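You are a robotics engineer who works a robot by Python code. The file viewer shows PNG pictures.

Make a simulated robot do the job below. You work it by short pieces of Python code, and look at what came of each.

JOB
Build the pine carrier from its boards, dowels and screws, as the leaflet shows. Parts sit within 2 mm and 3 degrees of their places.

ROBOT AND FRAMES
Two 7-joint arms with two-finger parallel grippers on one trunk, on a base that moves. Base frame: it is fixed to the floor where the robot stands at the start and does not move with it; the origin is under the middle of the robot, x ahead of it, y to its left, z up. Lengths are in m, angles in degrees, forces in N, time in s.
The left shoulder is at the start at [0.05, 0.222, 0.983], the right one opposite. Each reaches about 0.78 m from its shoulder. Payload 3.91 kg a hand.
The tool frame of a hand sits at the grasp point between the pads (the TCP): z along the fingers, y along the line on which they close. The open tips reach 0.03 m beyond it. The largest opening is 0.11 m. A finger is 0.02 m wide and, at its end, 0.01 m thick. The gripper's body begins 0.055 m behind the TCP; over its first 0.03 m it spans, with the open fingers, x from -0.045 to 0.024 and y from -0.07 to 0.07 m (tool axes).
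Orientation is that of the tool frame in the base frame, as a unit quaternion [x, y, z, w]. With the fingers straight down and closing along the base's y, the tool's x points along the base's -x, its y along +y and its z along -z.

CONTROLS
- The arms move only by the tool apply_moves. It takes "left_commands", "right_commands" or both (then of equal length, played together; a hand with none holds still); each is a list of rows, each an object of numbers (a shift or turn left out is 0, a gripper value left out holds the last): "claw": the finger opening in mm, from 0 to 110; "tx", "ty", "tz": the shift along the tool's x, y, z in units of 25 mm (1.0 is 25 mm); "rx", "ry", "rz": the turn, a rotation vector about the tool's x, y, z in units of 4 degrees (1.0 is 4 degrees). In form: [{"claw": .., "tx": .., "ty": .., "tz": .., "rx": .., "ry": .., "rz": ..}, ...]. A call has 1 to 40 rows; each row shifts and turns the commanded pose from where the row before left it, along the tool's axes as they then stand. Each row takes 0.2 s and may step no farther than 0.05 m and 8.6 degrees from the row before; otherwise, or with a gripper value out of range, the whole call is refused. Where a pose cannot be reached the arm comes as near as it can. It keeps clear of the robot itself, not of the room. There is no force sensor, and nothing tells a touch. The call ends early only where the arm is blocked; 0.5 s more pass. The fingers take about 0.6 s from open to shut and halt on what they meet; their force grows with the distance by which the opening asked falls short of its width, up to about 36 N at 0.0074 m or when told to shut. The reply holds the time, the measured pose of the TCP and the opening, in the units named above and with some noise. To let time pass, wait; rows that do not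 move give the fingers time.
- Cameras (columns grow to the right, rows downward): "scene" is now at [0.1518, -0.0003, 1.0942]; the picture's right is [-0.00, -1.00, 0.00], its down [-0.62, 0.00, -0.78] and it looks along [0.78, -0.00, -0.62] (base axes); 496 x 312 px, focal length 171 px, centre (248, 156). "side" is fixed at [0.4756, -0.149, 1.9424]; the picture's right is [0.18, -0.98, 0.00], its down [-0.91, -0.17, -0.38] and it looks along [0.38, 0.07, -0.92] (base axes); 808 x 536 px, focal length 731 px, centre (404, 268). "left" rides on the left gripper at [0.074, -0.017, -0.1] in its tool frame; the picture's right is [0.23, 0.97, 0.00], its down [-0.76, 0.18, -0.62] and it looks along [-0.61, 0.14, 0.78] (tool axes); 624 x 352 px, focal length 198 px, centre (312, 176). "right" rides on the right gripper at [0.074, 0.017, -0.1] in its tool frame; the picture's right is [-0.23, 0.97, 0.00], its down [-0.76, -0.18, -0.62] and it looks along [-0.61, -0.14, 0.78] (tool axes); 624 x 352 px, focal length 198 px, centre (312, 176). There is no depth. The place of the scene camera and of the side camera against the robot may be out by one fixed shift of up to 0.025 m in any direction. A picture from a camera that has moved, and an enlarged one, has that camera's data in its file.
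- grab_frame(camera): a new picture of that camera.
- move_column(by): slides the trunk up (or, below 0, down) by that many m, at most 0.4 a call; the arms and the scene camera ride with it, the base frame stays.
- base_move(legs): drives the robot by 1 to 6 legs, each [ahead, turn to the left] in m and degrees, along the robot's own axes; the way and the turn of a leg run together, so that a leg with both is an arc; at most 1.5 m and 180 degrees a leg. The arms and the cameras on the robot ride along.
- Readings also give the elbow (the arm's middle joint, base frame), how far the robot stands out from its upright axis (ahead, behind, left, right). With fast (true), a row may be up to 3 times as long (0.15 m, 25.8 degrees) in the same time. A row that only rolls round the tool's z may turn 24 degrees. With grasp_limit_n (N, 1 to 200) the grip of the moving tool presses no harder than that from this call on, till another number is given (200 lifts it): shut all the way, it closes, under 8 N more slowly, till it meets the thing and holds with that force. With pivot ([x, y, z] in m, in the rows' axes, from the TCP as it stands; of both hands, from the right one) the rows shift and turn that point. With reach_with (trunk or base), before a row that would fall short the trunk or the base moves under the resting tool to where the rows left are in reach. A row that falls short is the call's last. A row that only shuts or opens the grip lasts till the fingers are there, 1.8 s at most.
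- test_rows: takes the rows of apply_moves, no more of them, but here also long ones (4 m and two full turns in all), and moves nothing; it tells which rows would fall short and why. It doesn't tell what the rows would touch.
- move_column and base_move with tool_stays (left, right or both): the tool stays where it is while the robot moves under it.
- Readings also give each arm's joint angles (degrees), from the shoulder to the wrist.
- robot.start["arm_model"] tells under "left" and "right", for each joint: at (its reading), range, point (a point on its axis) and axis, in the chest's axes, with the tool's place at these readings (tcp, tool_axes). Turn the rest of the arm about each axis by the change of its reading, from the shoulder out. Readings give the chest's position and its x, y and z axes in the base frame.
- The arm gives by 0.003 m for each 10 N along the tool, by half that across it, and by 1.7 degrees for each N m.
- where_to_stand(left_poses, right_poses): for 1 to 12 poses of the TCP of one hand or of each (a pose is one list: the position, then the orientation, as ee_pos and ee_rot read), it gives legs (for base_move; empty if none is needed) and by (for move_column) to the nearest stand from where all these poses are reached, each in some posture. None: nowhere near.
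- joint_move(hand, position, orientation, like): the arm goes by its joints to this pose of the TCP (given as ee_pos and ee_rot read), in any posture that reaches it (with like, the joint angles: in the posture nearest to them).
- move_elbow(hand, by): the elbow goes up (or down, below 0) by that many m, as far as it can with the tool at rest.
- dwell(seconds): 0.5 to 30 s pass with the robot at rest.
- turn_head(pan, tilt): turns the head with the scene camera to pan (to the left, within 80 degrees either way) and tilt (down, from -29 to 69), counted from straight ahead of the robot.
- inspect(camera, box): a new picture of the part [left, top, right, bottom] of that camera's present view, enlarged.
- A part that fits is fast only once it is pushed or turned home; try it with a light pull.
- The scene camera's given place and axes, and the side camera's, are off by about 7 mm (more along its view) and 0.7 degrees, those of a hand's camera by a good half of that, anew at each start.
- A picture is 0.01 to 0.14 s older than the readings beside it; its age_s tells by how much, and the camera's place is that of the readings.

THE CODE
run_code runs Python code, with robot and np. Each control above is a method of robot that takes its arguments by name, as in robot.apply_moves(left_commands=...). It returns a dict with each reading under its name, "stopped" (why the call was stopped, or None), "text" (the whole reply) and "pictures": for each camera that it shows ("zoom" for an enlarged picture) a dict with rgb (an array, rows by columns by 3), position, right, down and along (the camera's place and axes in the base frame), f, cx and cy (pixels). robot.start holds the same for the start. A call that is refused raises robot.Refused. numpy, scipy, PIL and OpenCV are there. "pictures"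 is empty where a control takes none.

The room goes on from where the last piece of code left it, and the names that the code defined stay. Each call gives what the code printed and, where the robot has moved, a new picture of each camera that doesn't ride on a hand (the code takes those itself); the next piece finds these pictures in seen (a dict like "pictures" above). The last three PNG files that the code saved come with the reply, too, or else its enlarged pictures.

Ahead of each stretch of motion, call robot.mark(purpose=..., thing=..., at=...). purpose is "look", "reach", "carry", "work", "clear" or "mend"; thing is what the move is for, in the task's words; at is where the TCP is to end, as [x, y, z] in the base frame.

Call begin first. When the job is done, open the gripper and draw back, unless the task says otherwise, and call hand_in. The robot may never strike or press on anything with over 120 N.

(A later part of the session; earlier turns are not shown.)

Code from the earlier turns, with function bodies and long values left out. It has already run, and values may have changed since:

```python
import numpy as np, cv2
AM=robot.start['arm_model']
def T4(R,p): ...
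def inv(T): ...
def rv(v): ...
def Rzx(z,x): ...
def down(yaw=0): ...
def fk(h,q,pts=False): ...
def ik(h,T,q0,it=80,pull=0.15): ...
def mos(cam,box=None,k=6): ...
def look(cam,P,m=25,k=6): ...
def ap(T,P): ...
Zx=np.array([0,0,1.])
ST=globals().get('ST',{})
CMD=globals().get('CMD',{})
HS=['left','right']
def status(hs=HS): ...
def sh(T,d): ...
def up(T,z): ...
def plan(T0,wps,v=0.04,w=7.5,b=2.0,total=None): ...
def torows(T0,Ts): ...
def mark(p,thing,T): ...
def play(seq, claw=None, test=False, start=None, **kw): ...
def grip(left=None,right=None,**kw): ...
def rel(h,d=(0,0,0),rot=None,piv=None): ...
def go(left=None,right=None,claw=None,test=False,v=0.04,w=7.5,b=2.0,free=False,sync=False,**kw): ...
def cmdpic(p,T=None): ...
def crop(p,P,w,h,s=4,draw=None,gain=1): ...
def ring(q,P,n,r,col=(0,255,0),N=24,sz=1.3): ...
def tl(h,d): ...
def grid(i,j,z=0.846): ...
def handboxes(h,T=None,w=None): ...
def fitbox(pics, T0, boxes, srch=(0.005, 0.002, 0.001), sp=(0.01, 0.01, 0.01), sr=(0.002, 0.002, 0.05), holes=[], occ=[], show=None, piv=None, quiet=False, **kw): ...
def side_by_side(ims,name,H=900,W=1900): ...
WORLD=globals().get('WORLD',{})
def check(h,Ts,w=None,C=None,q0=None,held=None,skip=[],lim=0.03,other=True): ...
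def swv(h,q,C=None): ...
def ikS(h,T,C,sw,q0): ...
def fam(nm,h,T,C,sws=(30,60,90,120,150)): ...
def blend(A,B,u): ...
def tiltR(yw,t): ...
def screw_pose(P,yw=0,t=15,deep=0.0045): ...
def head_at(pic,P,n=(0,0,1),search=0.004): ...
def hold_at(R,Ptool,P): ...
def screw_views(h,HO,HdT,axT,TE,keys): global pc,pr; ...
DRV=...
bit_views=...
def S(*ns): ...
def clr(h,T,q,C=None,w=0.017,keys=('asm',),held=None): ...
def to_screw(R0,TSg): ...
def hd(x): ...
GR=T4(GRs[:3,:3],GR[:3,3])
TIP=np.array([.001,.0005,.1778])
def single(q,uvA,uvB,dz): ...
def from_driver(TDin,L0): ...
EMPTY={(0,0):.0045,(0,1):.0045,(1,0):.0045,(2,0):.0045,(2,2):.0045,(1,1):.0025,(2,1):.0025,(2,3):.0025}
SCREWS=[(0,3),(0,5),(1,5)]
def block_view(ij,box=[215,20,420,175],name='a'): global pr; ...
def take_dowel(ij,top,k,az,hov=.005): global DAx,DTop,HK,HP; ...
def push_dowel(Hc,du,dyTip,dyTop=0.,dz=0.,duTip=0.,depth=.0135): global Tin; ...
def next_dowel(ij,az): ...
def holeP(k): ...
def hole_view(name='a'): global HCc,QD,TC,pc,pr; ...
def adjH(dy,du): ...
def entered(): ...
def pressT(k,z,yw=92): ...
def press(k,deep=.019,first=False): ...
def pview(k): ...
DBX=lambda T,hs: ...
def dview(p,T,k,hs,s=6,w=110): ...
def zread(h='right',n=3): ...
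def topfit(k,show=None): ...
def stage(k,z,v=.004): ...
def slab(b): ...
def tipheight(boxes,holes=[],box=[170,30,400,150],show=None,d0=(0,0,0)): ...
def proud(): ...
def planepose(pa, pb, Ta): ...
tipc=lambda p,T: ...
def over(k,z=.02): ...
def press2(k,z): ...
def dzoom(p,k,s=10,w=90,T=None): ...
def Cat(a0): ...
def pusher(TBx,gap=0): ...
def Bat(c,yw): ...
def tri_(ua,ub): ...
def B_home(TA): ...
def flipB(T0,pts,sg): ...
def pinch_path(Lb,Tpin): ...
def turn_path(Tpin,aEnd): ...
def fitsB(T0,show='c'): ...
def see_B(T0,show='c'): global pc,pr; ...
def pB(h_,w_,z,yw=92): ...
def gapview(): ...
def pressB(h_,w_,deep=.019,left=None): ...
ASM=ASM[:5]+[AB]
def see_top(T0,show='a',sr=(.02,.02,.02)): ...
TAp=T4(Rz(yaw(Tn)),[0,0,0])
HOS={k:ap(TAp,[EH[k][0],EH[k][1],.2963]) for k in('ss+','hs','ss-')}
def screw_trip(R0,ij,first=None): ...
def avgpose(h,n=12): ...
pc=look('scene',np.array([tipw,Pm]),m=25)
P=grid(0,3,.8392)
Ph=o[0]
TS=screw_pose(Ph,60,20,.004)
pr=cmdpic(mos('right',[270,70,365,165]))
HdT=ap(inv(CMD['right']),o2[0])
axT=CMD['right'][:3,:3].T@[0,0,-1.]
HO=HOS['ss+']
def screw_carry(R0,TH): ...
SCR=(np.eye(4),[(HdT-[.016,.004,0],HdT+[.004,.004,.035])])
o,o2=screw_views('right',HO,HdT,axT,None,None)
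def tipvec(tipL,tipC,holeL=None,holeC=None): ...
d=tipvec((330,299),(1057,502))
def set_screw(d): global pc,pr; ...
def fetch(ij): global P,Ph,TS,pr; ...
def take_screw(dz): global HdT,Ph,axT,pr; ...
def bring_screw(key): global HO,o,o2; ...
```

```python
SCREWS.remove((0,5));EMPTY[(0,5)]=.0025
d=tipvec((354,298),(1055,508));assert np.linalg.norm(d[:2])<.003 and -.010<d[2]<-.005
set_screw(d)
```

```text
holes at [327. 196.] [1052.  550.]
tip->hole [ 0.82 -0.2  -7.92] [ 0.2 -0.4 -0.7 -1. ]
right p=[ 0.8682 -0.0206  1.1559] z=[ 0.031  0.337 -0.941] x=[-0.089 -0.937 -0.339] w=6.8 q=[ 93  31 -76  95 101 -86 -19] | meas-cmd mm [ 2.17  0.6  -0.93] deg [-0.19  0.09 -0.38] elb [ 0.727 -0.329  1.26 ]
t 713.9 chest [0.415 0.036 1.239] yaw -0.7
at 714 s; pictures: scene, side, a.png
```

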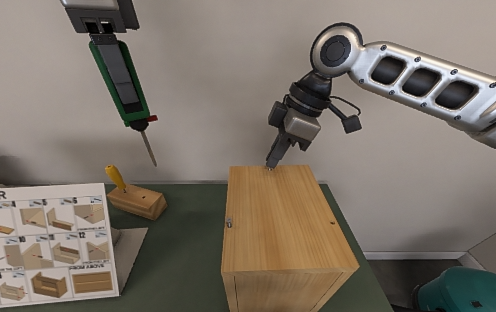

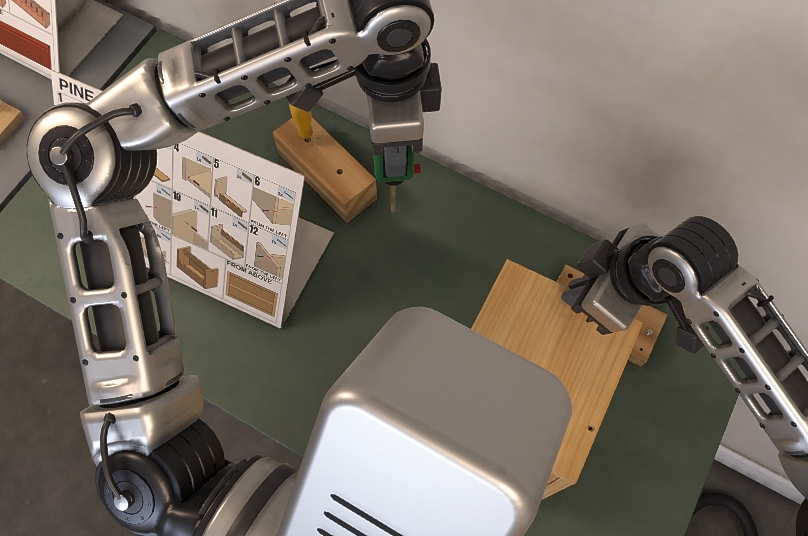

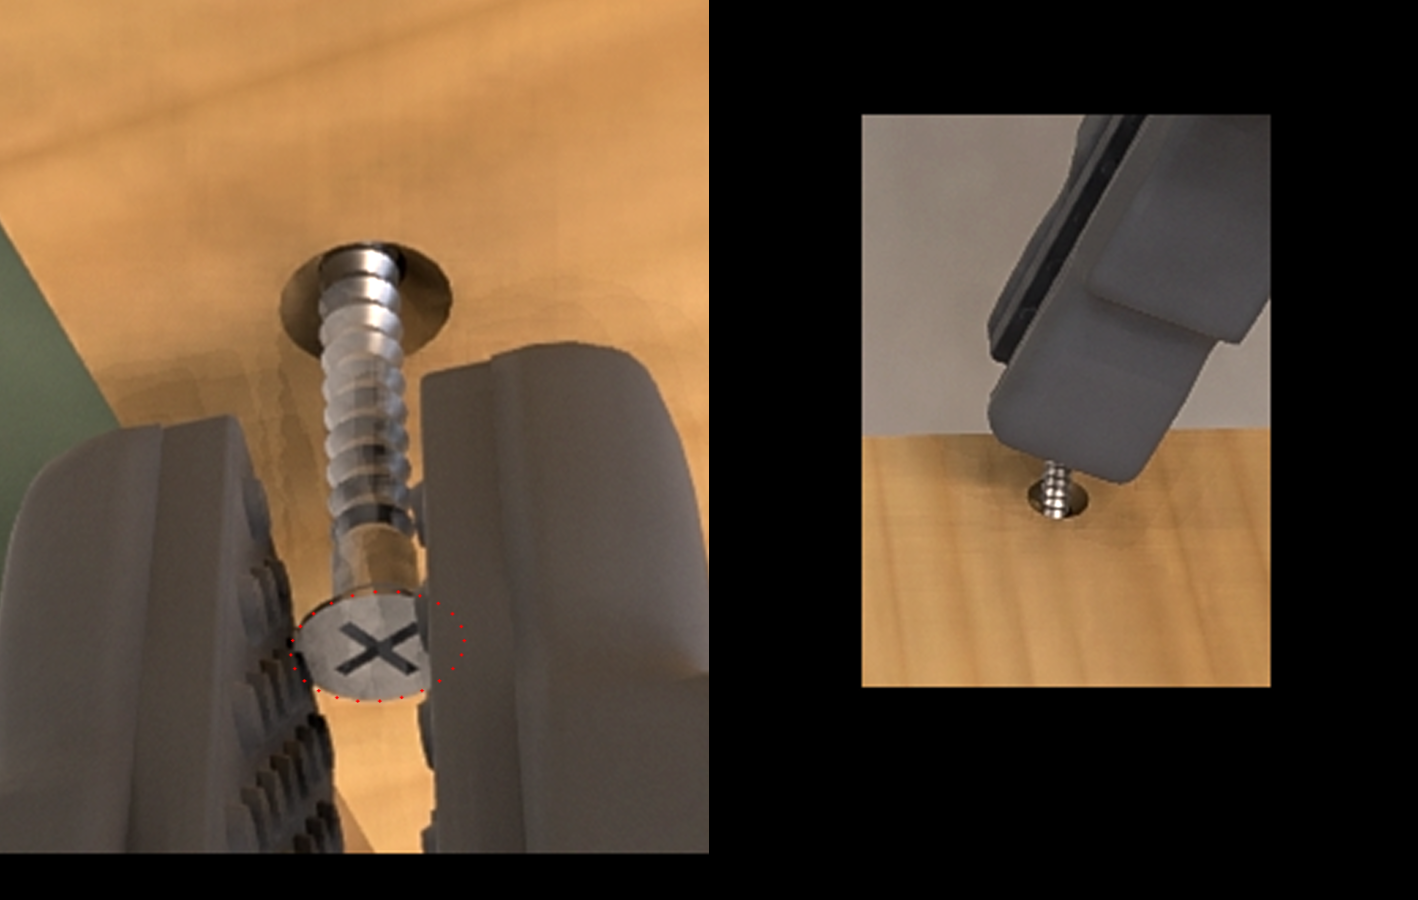

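```python
fetch((1,5))
```

```text
right 16 rows, end q [ 60.  28. -70.  55.  79. -63. -41.] limit margin 26 err 0.000 | fing-table 31@15
18 rows: every row is in reach
right p=[ 0.9962 -0.1646  0.8822] z=[ 0.163  0.295 -0.942] x=[-0.469 -0.816 -0.336] w=16.5 q=[ 67  31 -83  57  89 -60 -39] | meas-cmd mm [ 1.09 -0.95 -1.39] deg [-0.13  0.45  0.22] elb [ 0.706 -0.328  1.138]
t 718.6 chest [0.415 0.036 1.239] yaw -0.7
[0.33 1.17 0.  ] (np.float64(0.004026392419148615), np.float64(1.0))
at 719 s; pictures: scene, side, a.png
```

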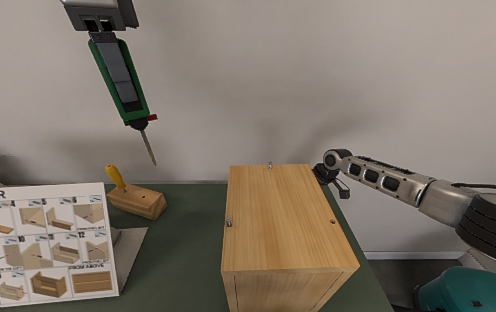

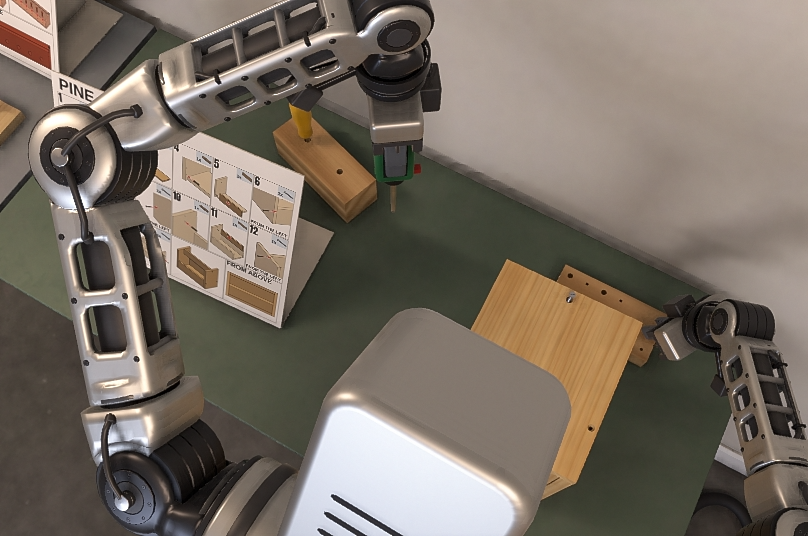

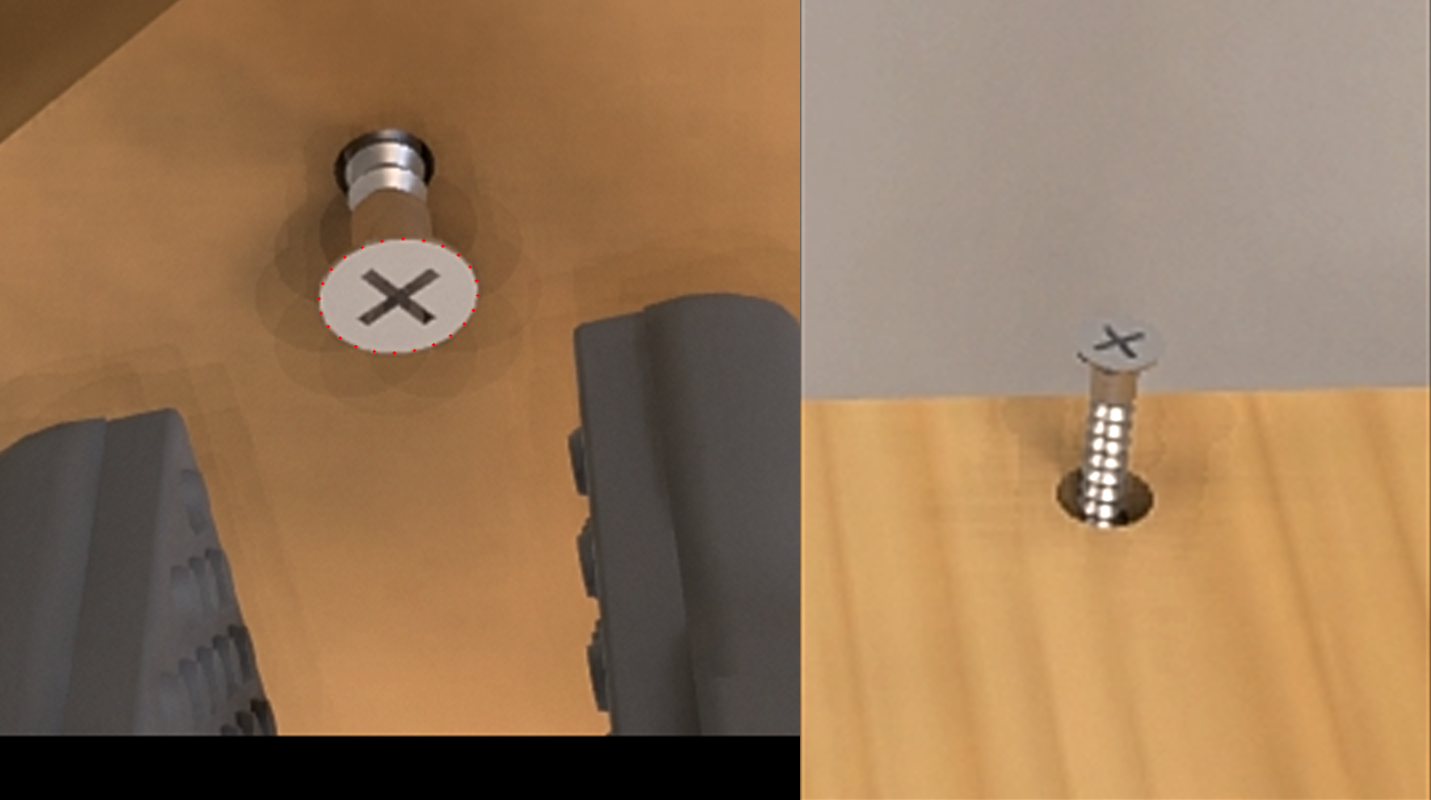

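```python
if take_screw(.0014): bring_screw('ss-')
```

```text
[ 0.999  -0.156   0.8406] (np.float64(0.003977580790142181), np.float64(1.0))
right p=[ 0.9948 -0.1643  0.863 ] z=[ 0.165  0.293 -0.942] x=[-0.474 -0.814 -0.336] w=6.6 q=[ 65  30 -82  55  88 -58 -40] | meas-cmd mm [ 0.25 -0.62 -2.02] deg [-0.19  0.39 -0.14] elb [ 0.708 -0.32   1.13 ]
t 721.1 chest [0.415 0.036 1.239] yaw -0.7
(array([0.7 , 1.05, 0.  ]), (np.float64(0.003960408626307204), np.float64(0.625)))
[-0.0012 -0.0001  0.0264] [0.342  0.     0.9397]
right 17 rows, end q [103.  58. -78. 128. 115. -84. -12.] limit margin 16 err 0.000 | held-asm 9@16, fing-asm 35@16
22 rows: every row is in reach
right p=[ 0.7363 -0.1054  1.1785] z=[ 0.027  0.336 -0.941] x=[-0.086 -0.938 -0.337] w=6.6 q=[ 96  56 -69 128 112 -89 -10] | meas-cmd mm [ 0.87  0.65 -0.68] deg [-0.29  0.22 -0.18] elb [ 0.639 -0.425  1.26 ]
t 725.8 chest [0.415 0.035 1.239] yaw -0.7
hole by hand cam (array([ 0.08, -0.67,  0.  ]), np.float64(4.09), np.float64(0.7638888888888888)) by head (array([-0.08,  0.02,  0.  ]), np.float64(4.16), np.float64(0.8472222222222222))
at 726 s; pictures: scene, side, a.png
```

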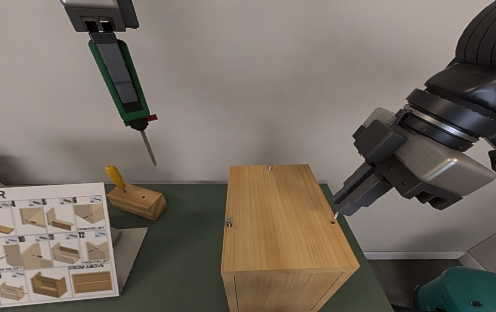

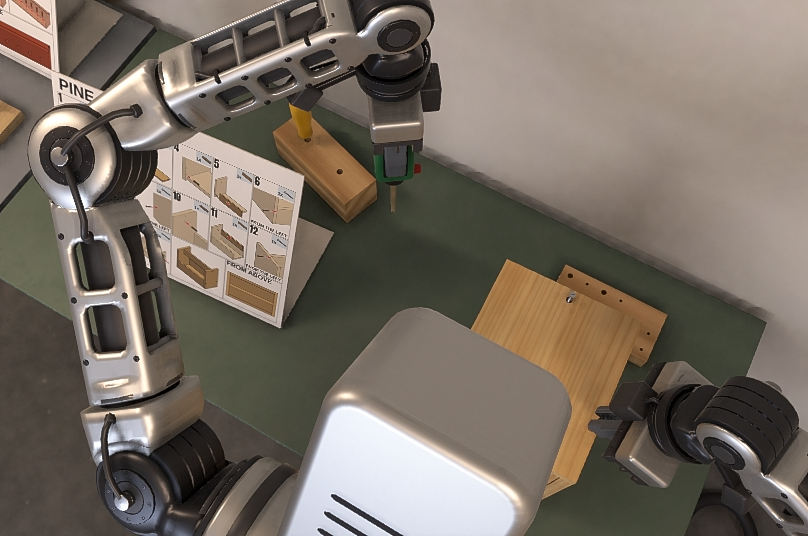

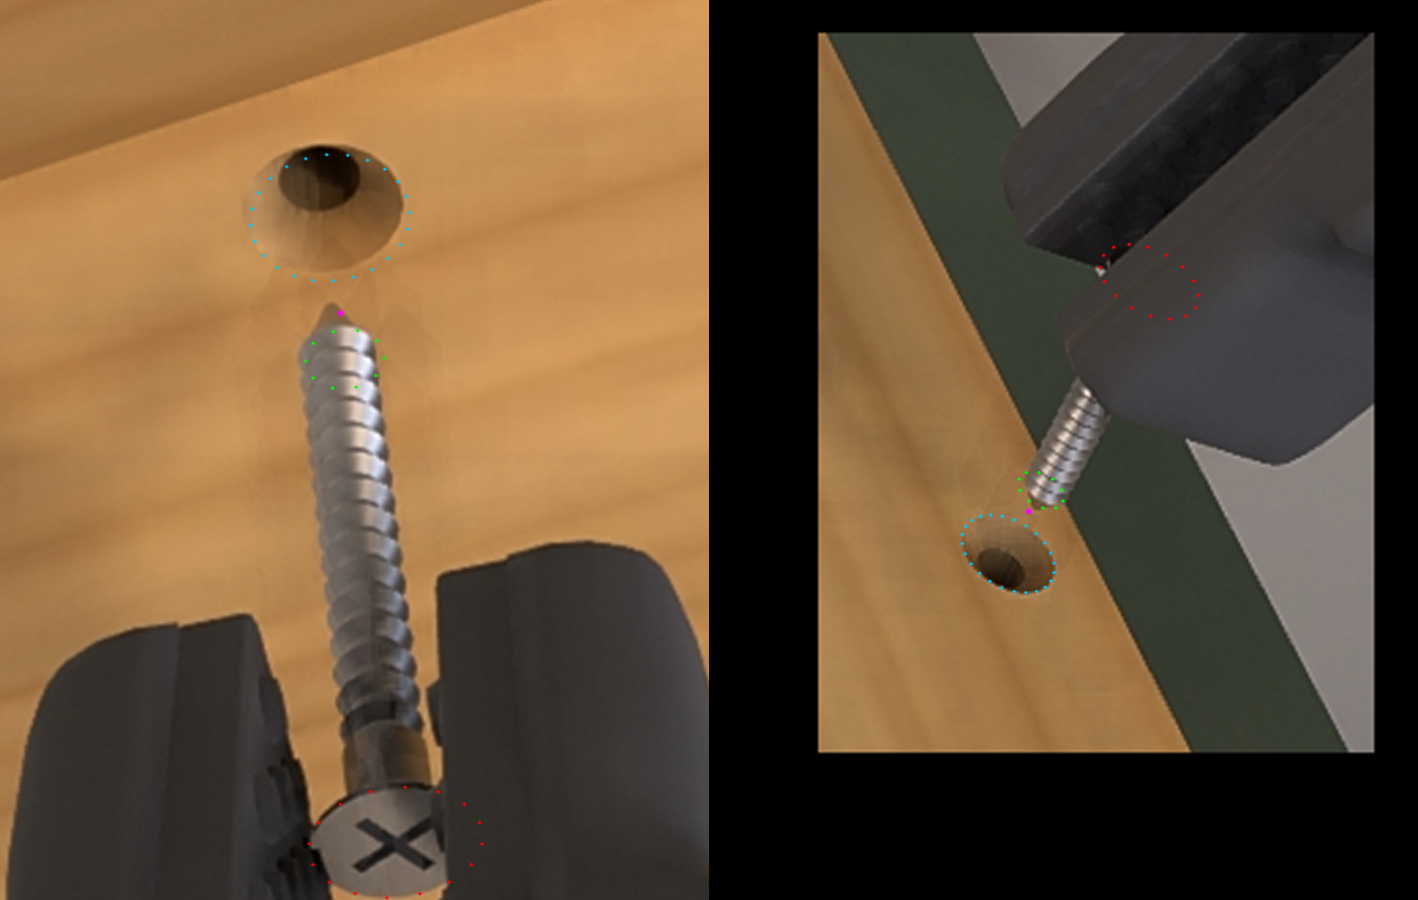

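```python
SCREWS.remove((1,5));EMPTY[(1,5)]=.0025
d=tipvec((332,302),(1033,512));assert np.linalg.norm(d[:2])<.003 and -.010<d[2]<-.005
set_screw(d)
```

```text
holes at [325. 210.] [1008.  554.]
tip->hole [-0.06  0.24 -7.15] [-0.6  0.5  0.4  1.3]
right p=[ 0.7366 -0.1056  1.1571] z=[ 0.027  0.336 -0.941] x=[-0.085 -0.938 -0.337] w=6.6 q=[ 93  58 -70 130 109 -86 -11] | meas-cmd mm [ 1.19  0.17 -0.52] deg [-0.26  0.19 -0.1 ] elb [ 0.635 -0.428  1.252]
t 727.8 chest [0.415 0.035 1.239] yaw -0.7
at 728 s; pictures: scene, side, a.png
```

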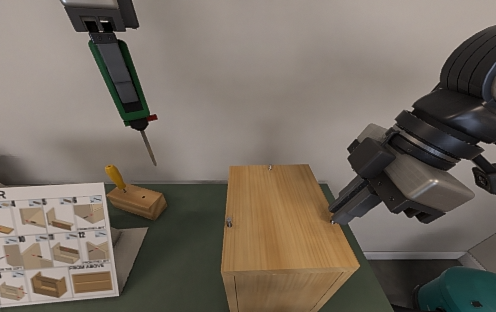

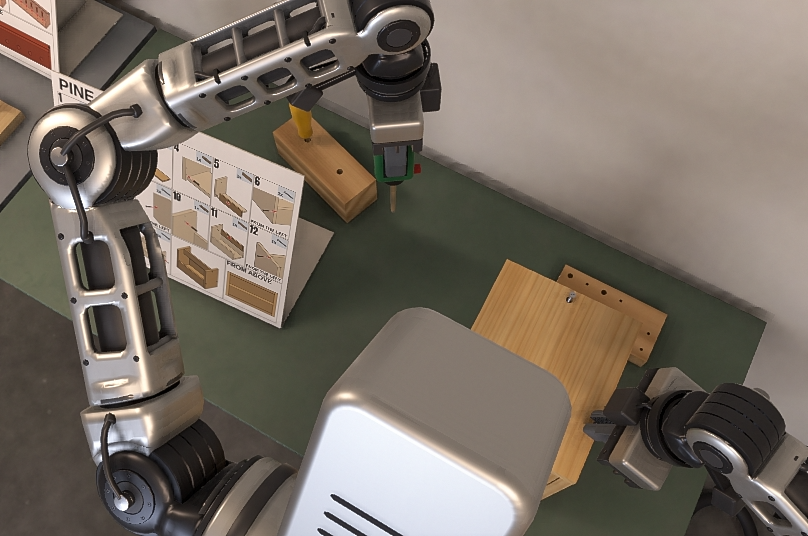

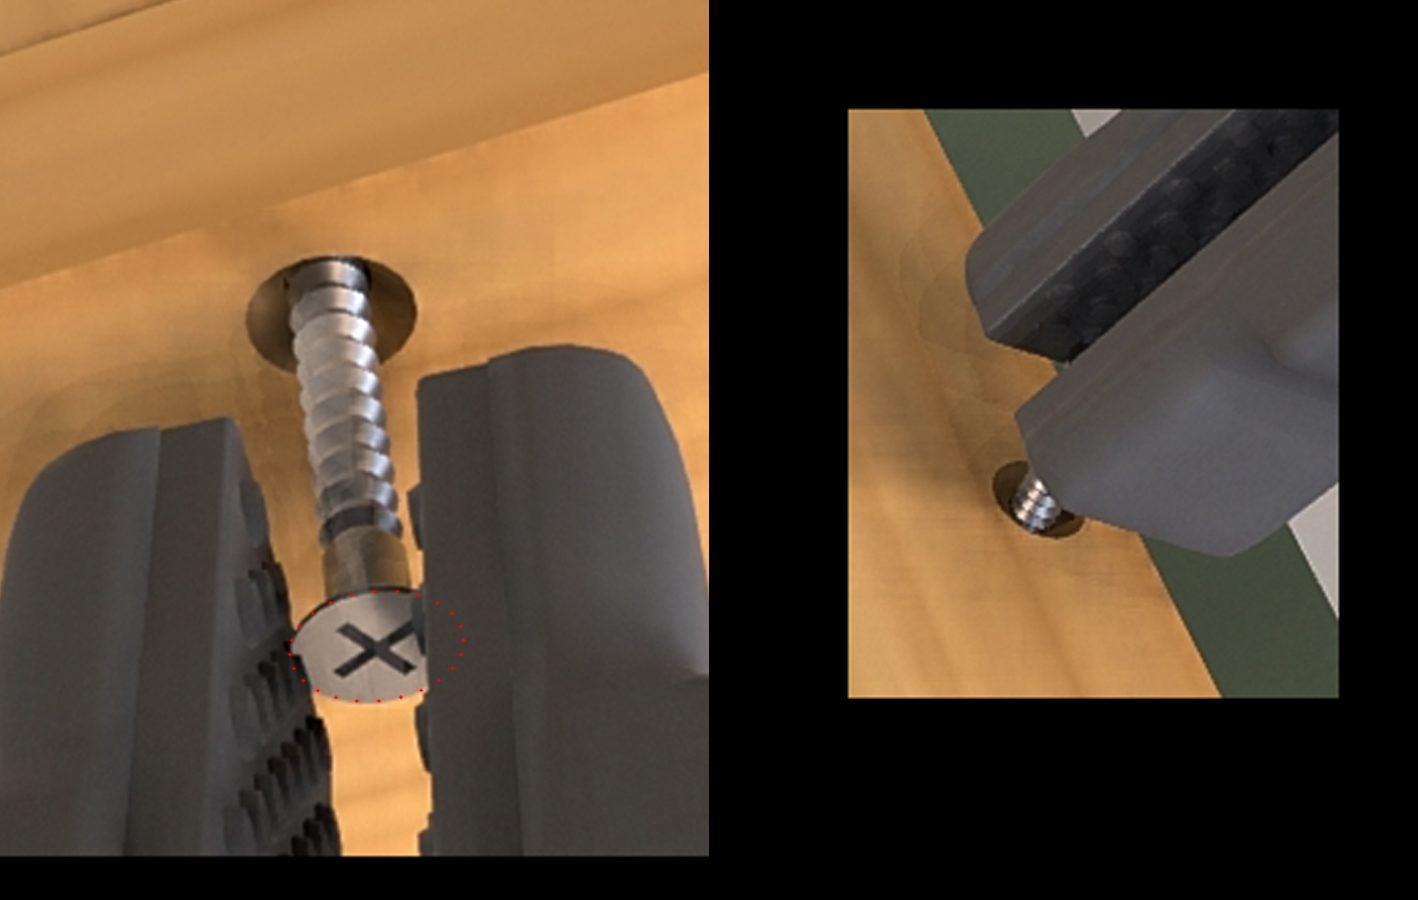

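```python
def Gh(h,z,back=.004):
    s=1 if h=='left' else -1
    return T4(Rzx([0,-s,0],[0,0,1]),[.181,s*back,z])
def lay(TA,th,dist=.245,lift=.012):
    # body pose tipped by th toward the robot; near bottom edge of A runs away from the robot
    E=ap(TA,[0,0,-.016]);u=TA[:3,0];w_=TA[:3,1];R=rv(-w_*th)@TA[:3,:3];Ep=E+u*dist*np.sin(np.radians(th))+Zx*lift
    return T4(R,Ep-R@[0,0,-.016])
TAs=[lay(TAp,t) for t in np.linspace(0,90,19)]
print(TAs[-1].round(3))
W0=dict(WORLD)
for h,zs in(('right',(.085,.17)),('left',(.085,.17))):
    for z in zs:
        fam('%s %.3f start'%(h,z),h,TAp@Gh(h,z),ST['C'],sws=(45,75,105));fam('   end',h,TAs[-1]@Gh(h,z),ST['C'],sws=(45,75,105))
print({h:np.array(AM[h]['range']).tolist() for h in HS})
```

```text
[[ 0.    -0.025 -1.     0.899]
 [ 0.     1.    -0.025 -0.01 ]
 [ 1.     0.     0.     0.812]
 [ 0.     0.     0.     1.   ]]
right 0.085 start
  sw 45 [  72   23 -139   64 -134  -70   27] [  72   23 -139   64   46   70 -153]
  sw 75 [  58   32 -106   64   14   61 -138]
  sw 105 [ 40  31 -71  64 160 -62  60] [  40   31  -71   64  -20   62 -120]
   end
  sw 45 [  91   33 -145   93 -129  -60  -69] [  91   33 -145   93   51   60  111]
  sw 75 [  69   46 -110   93 -163  -48  -47] [  69   46 -110   93   17   48  133]
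  sw 105 [ 39  45 -67  93 157 -49 -18] [ 39  45 -67  93 -23  49 162]
right 0.170 start
  sw 45 [  88   29 -143   82 -131  -64   27] [  88   29 -143   82   49   64 -153]
  sw 75 [  69   40 -109   82 -164  -53   47] [  69   40 -108   82   16   53 -133]
  sw 105 [ 44  40 -69  82 159 -54  71] [  44   40  -69   82  -21   54 -109]
   end
  sw 45 
  sw 75 [  66   55 -112  110 -162  -39  -57] [  66   55 -112  110   18   39  123]
  sw 105 [ 24  53 -60 110 151 -42 -18] [ 24  53 -60 110 -29  42 162]
left 0.085 start
  sw 45 [  74   12 -143   66 -117  -62   18] [  74   12 -143   66   63   62 -162]
  sw 75 [  61   22 -114   66 -150  -50   32] [  61   22 -113   66   30   50 -148]
  sw 105 [  44   24  -81   66   -9   47 -127]
   end
  sw 45 [  91   19 -145   94 -108  -55  -82] [  91   19 -145   94   72   55   98]
  sw 75 [  73   33 -116   94 -140  -37  -65] [  73   33 -116   94   40   37  115]
  sw 105 [ 47  36 -80  94 -13  31 154]
left 0.170 start
  sw 45 [  89   17 -143   84 -113  -57   16] [  89   17 -143   84   67   57 -164]
  sw 75 [  72   30 -114   84 -146  -41   33] [  72   30 -114   84   34   41 -147]
  sw 105 [  49   32  -79   84  -13   37 -115]
   end
  sw 45 
  sw 75 [  73   37 -122  111 -122  -32  -91] [  73   37 -122  111   58   32   89]
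  sw 105 [ 42  42 -85 111  -7  20 142]
{'left': [[-66.0, 170.0], [-23.0, 147.0], [-147.0, 147.0], [2.0, 144.0], [-164.0, 164.0], [-115.0, 115.0], [-172.0, 172.0]], 'right': [[-66.0, 170.0], [-23.0, 147.0], [-147.0, 147.0], [2.0, 144.0], [-164.0, 164.0], [-115.0, 115.0], [-172.0, 172.0]]}
at 728 s; pictures: none, as the robot has not moved
```

```python
def Gh(h,z,phi=0,cam=1,back=.004):
    s=1 if h=='left' else -1;c,sn=np.cos(np.radians(phi)),np.sin(np.radians(phi));zt=np.array([0,-s*c,-sn])
    return T4(Rzx(zt,[0,0,cam]),np.array([.181,0,z])-zt*back)
def famq(h,T,sw,C=None):
    C=ST['C'] if C is None else C
    for q0 in ([60,35,-75,80,130,-60,0],[60,35,-75,80,130,-60,-100],[60,35,-75,80,130,-60,100],[60,35,-75,80,80,-40,0]):
        q,e=ikS(h,T,C,sw,q0)
        if e<.02: return q
for h in HS:
  for phi in (25,45):
    for cam in (1,-1):
        for z in (.085,.15):
            G=Gh(h,z,phi,cam);out=[]
            for sw in (80,105):
                qs=[famq(h,T@G,sw) for T in (TAs[0],TAs[9],TAs[-1])];out.append(' '.join('-' if q is None else str(q[4:].round().astype(int)) for q in qs))
            q=famq(h,TAp@G,105);print(h,phi,cam,z,' | '.join(out),'' if q is None else clr(h,TAp@G,q,w=.07,keys=('asm','table','leaflet','block')))
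```

```text
left 25 1 0.085 [ -12   22 -106] - [101  37  52] | [122 -32 104] [ 96 -15  97] [92 17 47] {'body-asm': 31, 'cam-asm': 36, 'fing-asm': 5}
left 25 1 0.15 [158 -20  90] [157   7  55] [108  47  39] | [114 -34 120] [ 64 -19 133] [105  26  29] {'wrist-asm': 38, 'body-asm': 31, 'cam-asm': -15, 'fing-asm': 5}
left 25 -1 0.085 - [ 57   6 -28] [ 101   37 -128] | [122 -32 -76] [ 96 -15 -83] [  92   17 -133] {'body-asm': 25, 'fing-asm': 5}
left 25 -1 0.15 [158 -20 -90] [-23  -7  55] [-72 -47  39] | [114 -34 -60] [ 64 -19 -47] [-75 -26  29] {'wrist-asm': 38, 'body-asm': 25, 'fing-asm': 5}
left 45 1 0.085 [110 -26 137] - [128  66  31] | [ 88 -44 142] [ 34 -36 162] [124  49  16] {'fore-asm': 40, 'wrist-asm': 32, 'body-asm': 15, 'cam-asm': -9, 'fing-asm': 5}
left 45 1 0.15 [109 -30 145] - [129  81  27] | [ 89 -49 149] [ 32 -46 170] [122  63  14] {'fore-asm': 13, 'wrist-asm': -13, 'body-asm': 15, 'cam-asm': -30, 'fing-asm': 5}
left 45 -1 0.085 [110 -26 -43] [ 18 -26  18] [-52 -66  31] | [ 88 -44 -38] [ 34 -36 -18] [-56 -49  16] {'fore-asm': 40, 'wrist-asm': 32, 'body-asm': 0, 'fing-asm': 5}
left 45 -1 0.15 [109 -30 -35] [ 21 -36  20] [-51 -81  27] | [ 89 -49 -31] [ 32 -46 -10] [-58 -63  14] {'fore-asm': 13, 'wrist-asm': -13, 'body-asm': 0, 'fing-asm': 5}
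right 25 1 0.085 [160 -37  74] - - | [126 -47  94] [124 -28  66] - {'body-asm': 31, 'cam-asm': 36, 'fing-asm': 5}
right 25 1 0.15 [157 -36  84] - [68 29 71] | [124 -48 106] [109 -26  85] - {'wrist-asm': 38, 'body-asm': 31, 'cam-asm': -15, 'fing-asm': 5}
right 25 -1 0.085 [ 160  -37 -106] [ 0 19 23] [ 61  29 -94] | [126 -47 -86] [ 124  -28 -114] [  3  17 -47] {'body-asm': 25, 'fing-asm': 5}
right 25 -1 0.15 [157 -36 -96] [-7 12 33] [  68   29 -109] | [124 -48 -74] [109 -26 -95] [ 10  14 -61] {'wrist-asm': 38, 'body-asm': 25, 'fing-asm': 5}
right 45 1 0.085 [121 -34 116] [ 39 -14 168] [108  46  40] | [ 97 -52 125] [ 59 -30 132] [105  25  29] {'fore-asm': 40, 'wrist-asm': 32, 'body-asm': 15, 'cam-asm': -9, 'fing-asm': 5}
right 45 1 0.15 [121 -38 123] - [106  55  32] | [ 99 -56 132] [ 53 -37 144] [102  33  24] {'fore-asm': 13, 'wrist-asm': -13, 'body-asm': 15, 'cam-asm': -30, 'fing-asm': 5}
right 45 -1 0.085 [121 -34 -64] [ 39 -14 -12] [-72 -46  40] | [ 97 -52 -55] [ 59 -30 -48] [-75 -25  29] {'fore-asm': 40, 'wrist-asm': 32, 'body-asm': 0, 'fing-asm': 5}
right 45 -1 0.15 [121 -38 -57] [ 36 -21  -3] [-74 -55  32] | [ 99 -56 -48] [ 53 -37 -36] [-78 -33  24] {'fore-asm': 13, 'wrist-asm': -13, 'body-asm': 0, 'fing-asm': 5}
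at 728 s; pictures: none, as the robot has not moved
```

```python
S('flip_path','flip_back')
print(GR.round(3))
for h in HS:
  for phi in (0,12):
    for cam in (1,-1):
        for z in (.085,.165):
            G=Gh(h,z,phi,cam);out=[]
            for sw in (105,125):
                qs=[famq(h,T@G,sw) for T in (TAs[0],TAs[9],TAs[-1])];out.append(' '.join('-' if q is None else str(q[4:].round().astype(int)) for q in qs))
            q=famq(h,TAp@G,125);print(h,phi,cam,z,' | '.join(out),'' if q is None else clr(h,TAp@G,q,w=.07,keys=('asm','table','leaflet','block')))
print({h:swv(h,ST[h+'_joint angles'],ST['C']) for h in HS})
```

```text
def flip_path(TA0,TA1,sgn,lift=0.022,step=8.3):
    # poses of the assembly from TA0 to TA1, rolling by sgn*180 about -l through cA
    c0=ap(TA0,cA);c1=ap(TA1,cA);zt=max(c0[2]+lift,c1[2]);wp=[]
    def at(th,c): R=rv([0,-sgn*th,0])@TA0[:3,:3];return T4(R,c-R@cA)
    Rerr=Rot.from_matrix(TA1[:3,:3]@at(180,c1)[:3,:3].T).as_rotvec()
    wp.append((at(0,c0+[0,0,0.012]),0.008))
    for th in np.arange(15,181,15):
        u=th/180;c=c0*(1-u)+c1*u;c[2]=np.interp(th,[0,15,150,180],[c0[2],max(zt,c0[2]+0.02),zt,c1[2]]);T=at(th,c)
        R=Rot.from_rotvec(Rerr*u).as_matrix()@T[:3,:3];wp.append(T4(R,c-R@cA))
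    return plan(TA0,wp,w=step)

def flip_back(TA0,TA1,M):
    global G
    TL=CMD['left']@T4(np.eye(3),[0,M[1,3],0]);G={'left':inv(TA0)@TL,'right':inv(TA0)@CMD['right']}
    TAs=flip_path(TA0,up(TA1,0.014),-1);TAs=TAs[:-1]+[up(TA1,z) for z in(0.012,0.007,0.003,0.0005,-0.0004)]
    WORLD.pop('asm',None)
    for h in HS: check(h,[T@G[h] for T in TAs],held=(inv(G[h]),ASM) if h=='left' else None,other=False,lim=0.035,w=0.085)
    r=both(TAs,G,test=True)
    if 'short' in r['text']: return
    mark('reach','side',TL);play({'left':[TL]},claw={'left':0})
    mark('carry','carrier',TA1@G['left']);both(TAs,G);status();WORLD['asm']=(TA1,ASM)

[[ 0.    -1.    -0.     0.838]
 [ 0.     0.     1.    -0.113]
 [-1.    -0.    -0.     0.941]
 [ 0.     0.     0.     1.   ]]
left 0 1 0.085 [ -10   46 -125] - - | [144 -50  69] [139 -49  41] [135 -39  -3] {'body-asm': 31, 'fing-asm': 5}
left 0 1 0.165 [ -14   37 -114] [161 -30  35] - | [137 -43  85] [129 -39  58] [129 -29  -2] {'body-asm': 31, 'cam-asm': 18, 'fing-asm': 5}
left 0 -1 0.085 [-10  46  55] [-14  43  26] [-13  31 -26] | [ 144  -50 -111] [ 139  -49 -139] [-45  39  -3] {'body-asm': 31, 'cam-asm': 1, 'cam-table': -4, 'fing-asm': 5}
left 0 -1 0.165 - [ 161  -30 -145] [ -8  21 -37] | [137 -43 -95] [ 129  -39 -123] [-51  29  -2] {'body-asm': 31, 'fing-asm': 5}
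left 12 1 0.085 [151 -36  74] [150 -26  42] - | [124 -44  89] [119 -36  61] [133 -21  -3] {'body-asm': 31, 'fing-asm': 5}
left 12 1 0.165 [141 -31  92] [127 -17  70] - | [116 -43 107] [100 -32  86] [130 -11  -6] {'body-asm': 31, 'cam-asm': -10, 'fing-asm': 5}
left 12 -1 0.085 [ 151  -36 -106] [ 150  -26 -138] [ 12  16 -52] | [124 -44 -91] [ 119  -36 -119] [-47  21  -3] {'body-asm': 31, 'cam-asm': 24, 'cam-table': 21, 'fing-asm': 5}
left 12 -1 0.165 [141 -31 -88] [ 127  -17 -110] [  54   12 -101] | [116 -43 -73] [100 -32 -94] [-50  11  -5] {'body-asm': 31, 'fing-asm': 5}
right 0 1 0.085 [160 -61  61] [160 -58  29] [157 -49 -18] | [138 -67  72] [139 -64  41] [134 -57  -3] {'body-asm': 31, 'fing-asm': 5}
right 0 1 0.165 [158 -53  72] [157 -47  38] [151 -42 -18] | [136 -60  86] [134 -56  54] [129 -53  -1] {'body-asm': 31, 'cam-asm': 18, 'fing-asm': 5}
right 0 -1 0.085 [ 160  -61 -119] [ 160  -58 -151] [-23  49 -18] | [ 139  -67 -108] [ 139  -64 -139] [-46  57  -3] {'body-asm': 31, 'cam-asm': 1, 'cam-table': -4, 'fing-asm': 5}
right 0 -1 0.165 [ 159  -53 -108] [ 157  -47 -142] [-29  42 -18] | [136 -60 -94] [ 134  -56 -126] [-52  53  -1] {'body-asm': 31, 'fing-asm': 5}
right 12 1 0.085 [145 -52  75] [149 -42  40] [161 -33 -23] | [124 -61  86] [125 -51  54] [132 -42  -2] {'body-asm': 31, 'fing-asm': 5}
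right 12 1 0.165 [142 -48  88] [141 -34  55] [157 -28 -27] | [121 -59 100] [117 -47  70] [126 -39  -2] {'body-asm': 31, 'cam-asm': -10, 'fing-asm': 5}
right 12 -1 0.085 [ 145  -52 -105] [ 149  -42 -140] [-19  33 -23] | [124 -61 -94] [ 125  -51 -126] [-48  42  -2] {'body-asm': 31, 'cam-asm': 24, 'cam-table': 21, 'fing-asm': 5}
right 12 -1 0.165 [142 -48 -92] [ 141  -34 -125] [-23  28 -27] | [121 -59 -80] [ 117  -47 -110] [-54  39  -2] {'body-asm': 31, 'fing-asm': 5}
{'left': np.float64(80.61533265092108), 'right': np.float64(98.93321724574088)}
at 728 s; pictures: none, as the robot has not moved
```

```python
GRb=Gh('right',.165);GLb=Gh('left',.085);TR=TAp@GRb;Tpre=TR@T4(np.eye(3),[0,0,-.11])
q0=np.array(ST['right_joint angles']);R0=CMD['right'];Ta_=sh(R0,[.004,-.03,.03])
qa,_=ik('right',inv(ST['C'])@Ta_,q0,it=30);qb=famq('right',Tpre,120);print(qa.round(),qb.round())
mid=[ST['C']@fk('right',qa*(1-u)+qb*u) for u in np.linspace(0,1,7)]
for T in mid: print(T[:3,3].round(3),T[:3,2].round(2),T[:3,0].round(2))
wp=[(up(R0,.014),.012),Ta_]+[sh(T,[0,-.035*np.sin(np.pi*u),0]) for T,u in zip(mid[1:-1],np.linspace(0,1,7)[1:-1])]+[Tpre,(TR@T4(np.eye(3),[0,0,-.05]),.022)]
sr_=plan(R0,wp,w=8.3);check('right',sr_[3:],w=.08,lim=.04)
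r=play({'right':sr_},test=True)
full=sr_[2::2]+[TR]+[T@GRb for T in TAs[::2]]
r=robot.test_rows(right_commands=torows(R0,full));print(r['text'][:700])
```

```text
[ 99.  62. -72. 126. 116. -89. -17.] [ 27.  41. -36.  75. 140. -77.  81.]
[ 0.739 -0.136  1.188] [ 0.03  0.34 -0.94] [-0.08 -0.94 -0.34]
[ 0.76  -0.117  1.176] [-0.12  0.49 -0.86] [-0.47 -0.79 -0.39]
[ 0.783 -0.103  1.158] [-0.24  0.64 -0.73] [-0.8  -0.55 -0.23]
[ 0.807 -0.095  1.133] [-0.3   0.78 -0.55] [-0.95 -0.29  0.1 ]
[ 0.83  -0.096  1.097] [-0.28  0.89 -0.35] [-0.86 -0.07  0.51]
[ 0.848 -0.106  1.047] [-0.19  0.97 -0.15] [-0.51  0.04  0.86]
[ 0.854 -0.125  0.982] [-0.02  1.   -0.  ] [ 0. -0.  1.]
right 26 rows, end q [ 19.  22. -16.  79. 115. -81.  93.] limit margin 20 err 0.000 | fing-asm -8@14, body-asm 37@25
29 rows: every row is in reach
every row is in reach
at 728 s; pictures: scene, side
```

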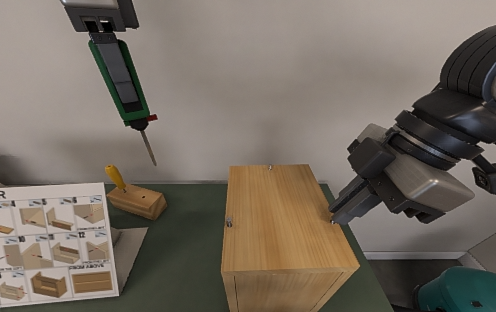

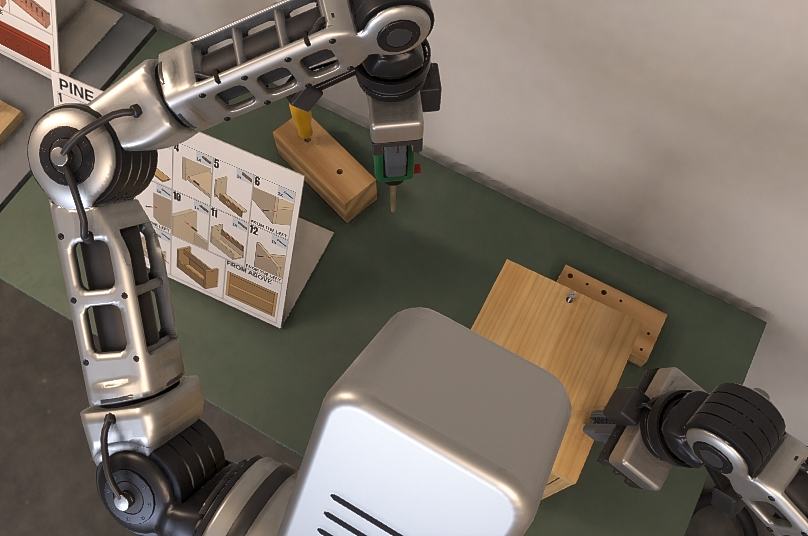

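```python
ls=[-.152,-.162,-.168,-.170,-.162]
wp=[(up(R0,.014),.012),Ta_]+[T4(T[:3,:3],[T[0,3],l_,T[2,3]]) for T,l_ in zip(mid[1:-1],ls)]+[Tpre,(TR@T4(np.eye(3),[0,0,-.05]),.022)]
sr_=plan(R0,wp,w=8.3);WORLD['screws']=(np.eye(4),[(P_+[-.005,-.005,0],P_+[.005,.005,.017]) for P_ in HOS.values()])
check('right',sr_[3:],w=.08,lim=.04)
HO=HOS['ss+'];TL=hold_at(down(-85),TIP,HO+[0,0,.027]);L0=CMD['left']
sl=plan(L0,[T4(blend(L0,TL,.6)[:3,:3],[.775,.125,1.335]),(up(TL,.008),.02),(TL,.008)],v=.025);sl=[L0]*(len(sr_)-len(sl))+sl
check('left',sl,held=DRV,lim=.04,other=False)
r=play({'left':sl,'right':sr_},test=True);assert 'short' not in r['text']
mark('clear','screw',Ta_);grip(right=17,grasp_limit_n=200)
mark('reach','handle',sr_[-1]);play({'left':sl,'right':sr_},claw={'right':{8:84}});status()
pr=cmdpic(mos('right',[120,0,500,260],k=3))
Tf=fitbox([pr],TAp,ASM,occ=handboxes('right',CMD['right']),srch=(0.005,0.002,0.001),sp=(.004,.002,.001),sr=(.003,.003,.01),piv=[.181,0,.165],show='a');print((inv(CMD['right'])@Tf@GRb).round(4))
```

```text
right 26 rows, end q [ 19.  22. -16.  79. 115. -81.  93.] limit margin 20 err 0.000 | fing-screws 39@4, fing-asm 19@25, body-asm 37@25
left 29 rows, end q [ 131.   21.  -85.   96.  131. -104.   -2.] limit margin 7 err 0.000 | held-screws 10@28, held-asm 27@28
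29 rows: every row is in reach
left p=[0.7327 0.0651 1.3178] z=[-0.001 -0.005 -1.   ] x=[-0.087  0.996 -0.005] w=42.0 q=[ 136   20  -90   96  135 -100   -5] | meas-cmd mm [ 0.73 -1.88  0.16] deg [-0.26  0.06 -0.02] elb [0.668 0.34  1.442]
right p=[ 0.8542 -0.0662  0.9792] z=[-0.023  1.    -0.005] x=[0.005 0.005 1.   ] w=84.1 q=[ 30  38 -44  79 141 -67  82] | meas-cmd mm [ 1.53 -1.17 -2.34] deg [-0.31  0.29 -0.14] elb [ 0.593 -0.36   1.038]
t 734.8 chest [0.416 0.034 1.237] yaw -0.7
box p [ 0.6722 -0.0156  0.8169] shift mm [0.92 0.33 1.36] rot [ 0.32 -0.28  0.41] sd [0.07 0.26 0.31] [0.1  0.06 0.06] holes 0
    0y+z+:0.26(7) 0x+y+:-0.02(72) 0y-z+:0.01(6) 0x+y-:-0.01(60) 0x-y-:0.04(27)
[[ 1.      0.0051  0.0054  0.0013]
 [-0.005   1.     -0.0072  0.001 ]
 [-0.0054  0.0072  1.      0.0503]
 [ 0.      0.      0.      1.    ]]
at 735 s; pictures: scene, side, a.png
```

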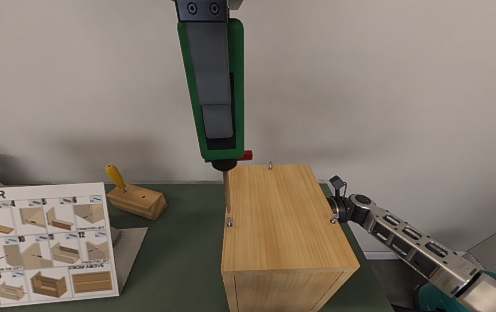

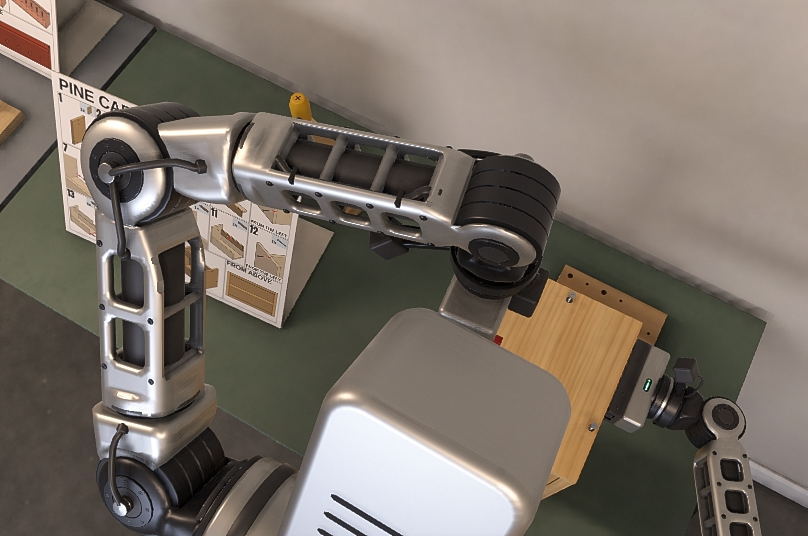

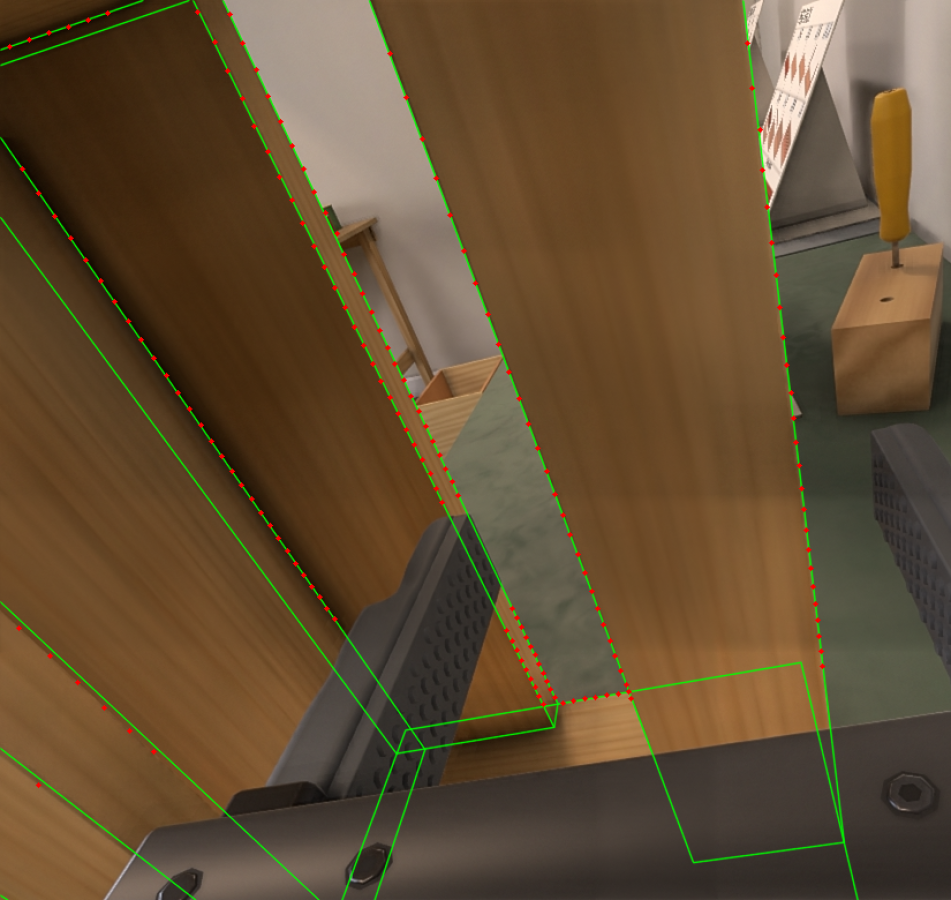

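```python
TRg=tl('right',[.0013,.001,.0503]);mark('reach','handle',TRg)
go(right=[(TRg,.016)],b=1.5);grip(right=0);status()
bit_views(HO,.016)
```

```text
left p=[0.7327 0.0653 1.3179] z=[-0.001 -0.004 -1.   ] x=[-0.087  0.996 -0.004] w=42.0 q=[ 136   20  -90   95  135 -100   -5] | meas-cmd mm [ 0.8  -1.68  0.29] deg [-0.25  0.06 -0.01] elb [0.668 0.34  1.442]
right p=[ 0.8537 -0.0153  0.9813] z=[-0.03   1.    -0.003] x=[0.004 0.004 1.   ] w=57.8 q=[ 31  33 -47  81 137 -61  84] | meas-cmd mm [ 1.28 -0.61 -1.53] deg [-0.2   0.21  0.32] elb [ 0.608 -0.338  1.022]
t 737.0 chest [0.416 0.034 1.237] yaw -0.7
at 737 s; pictures: scene, side, a.png
```

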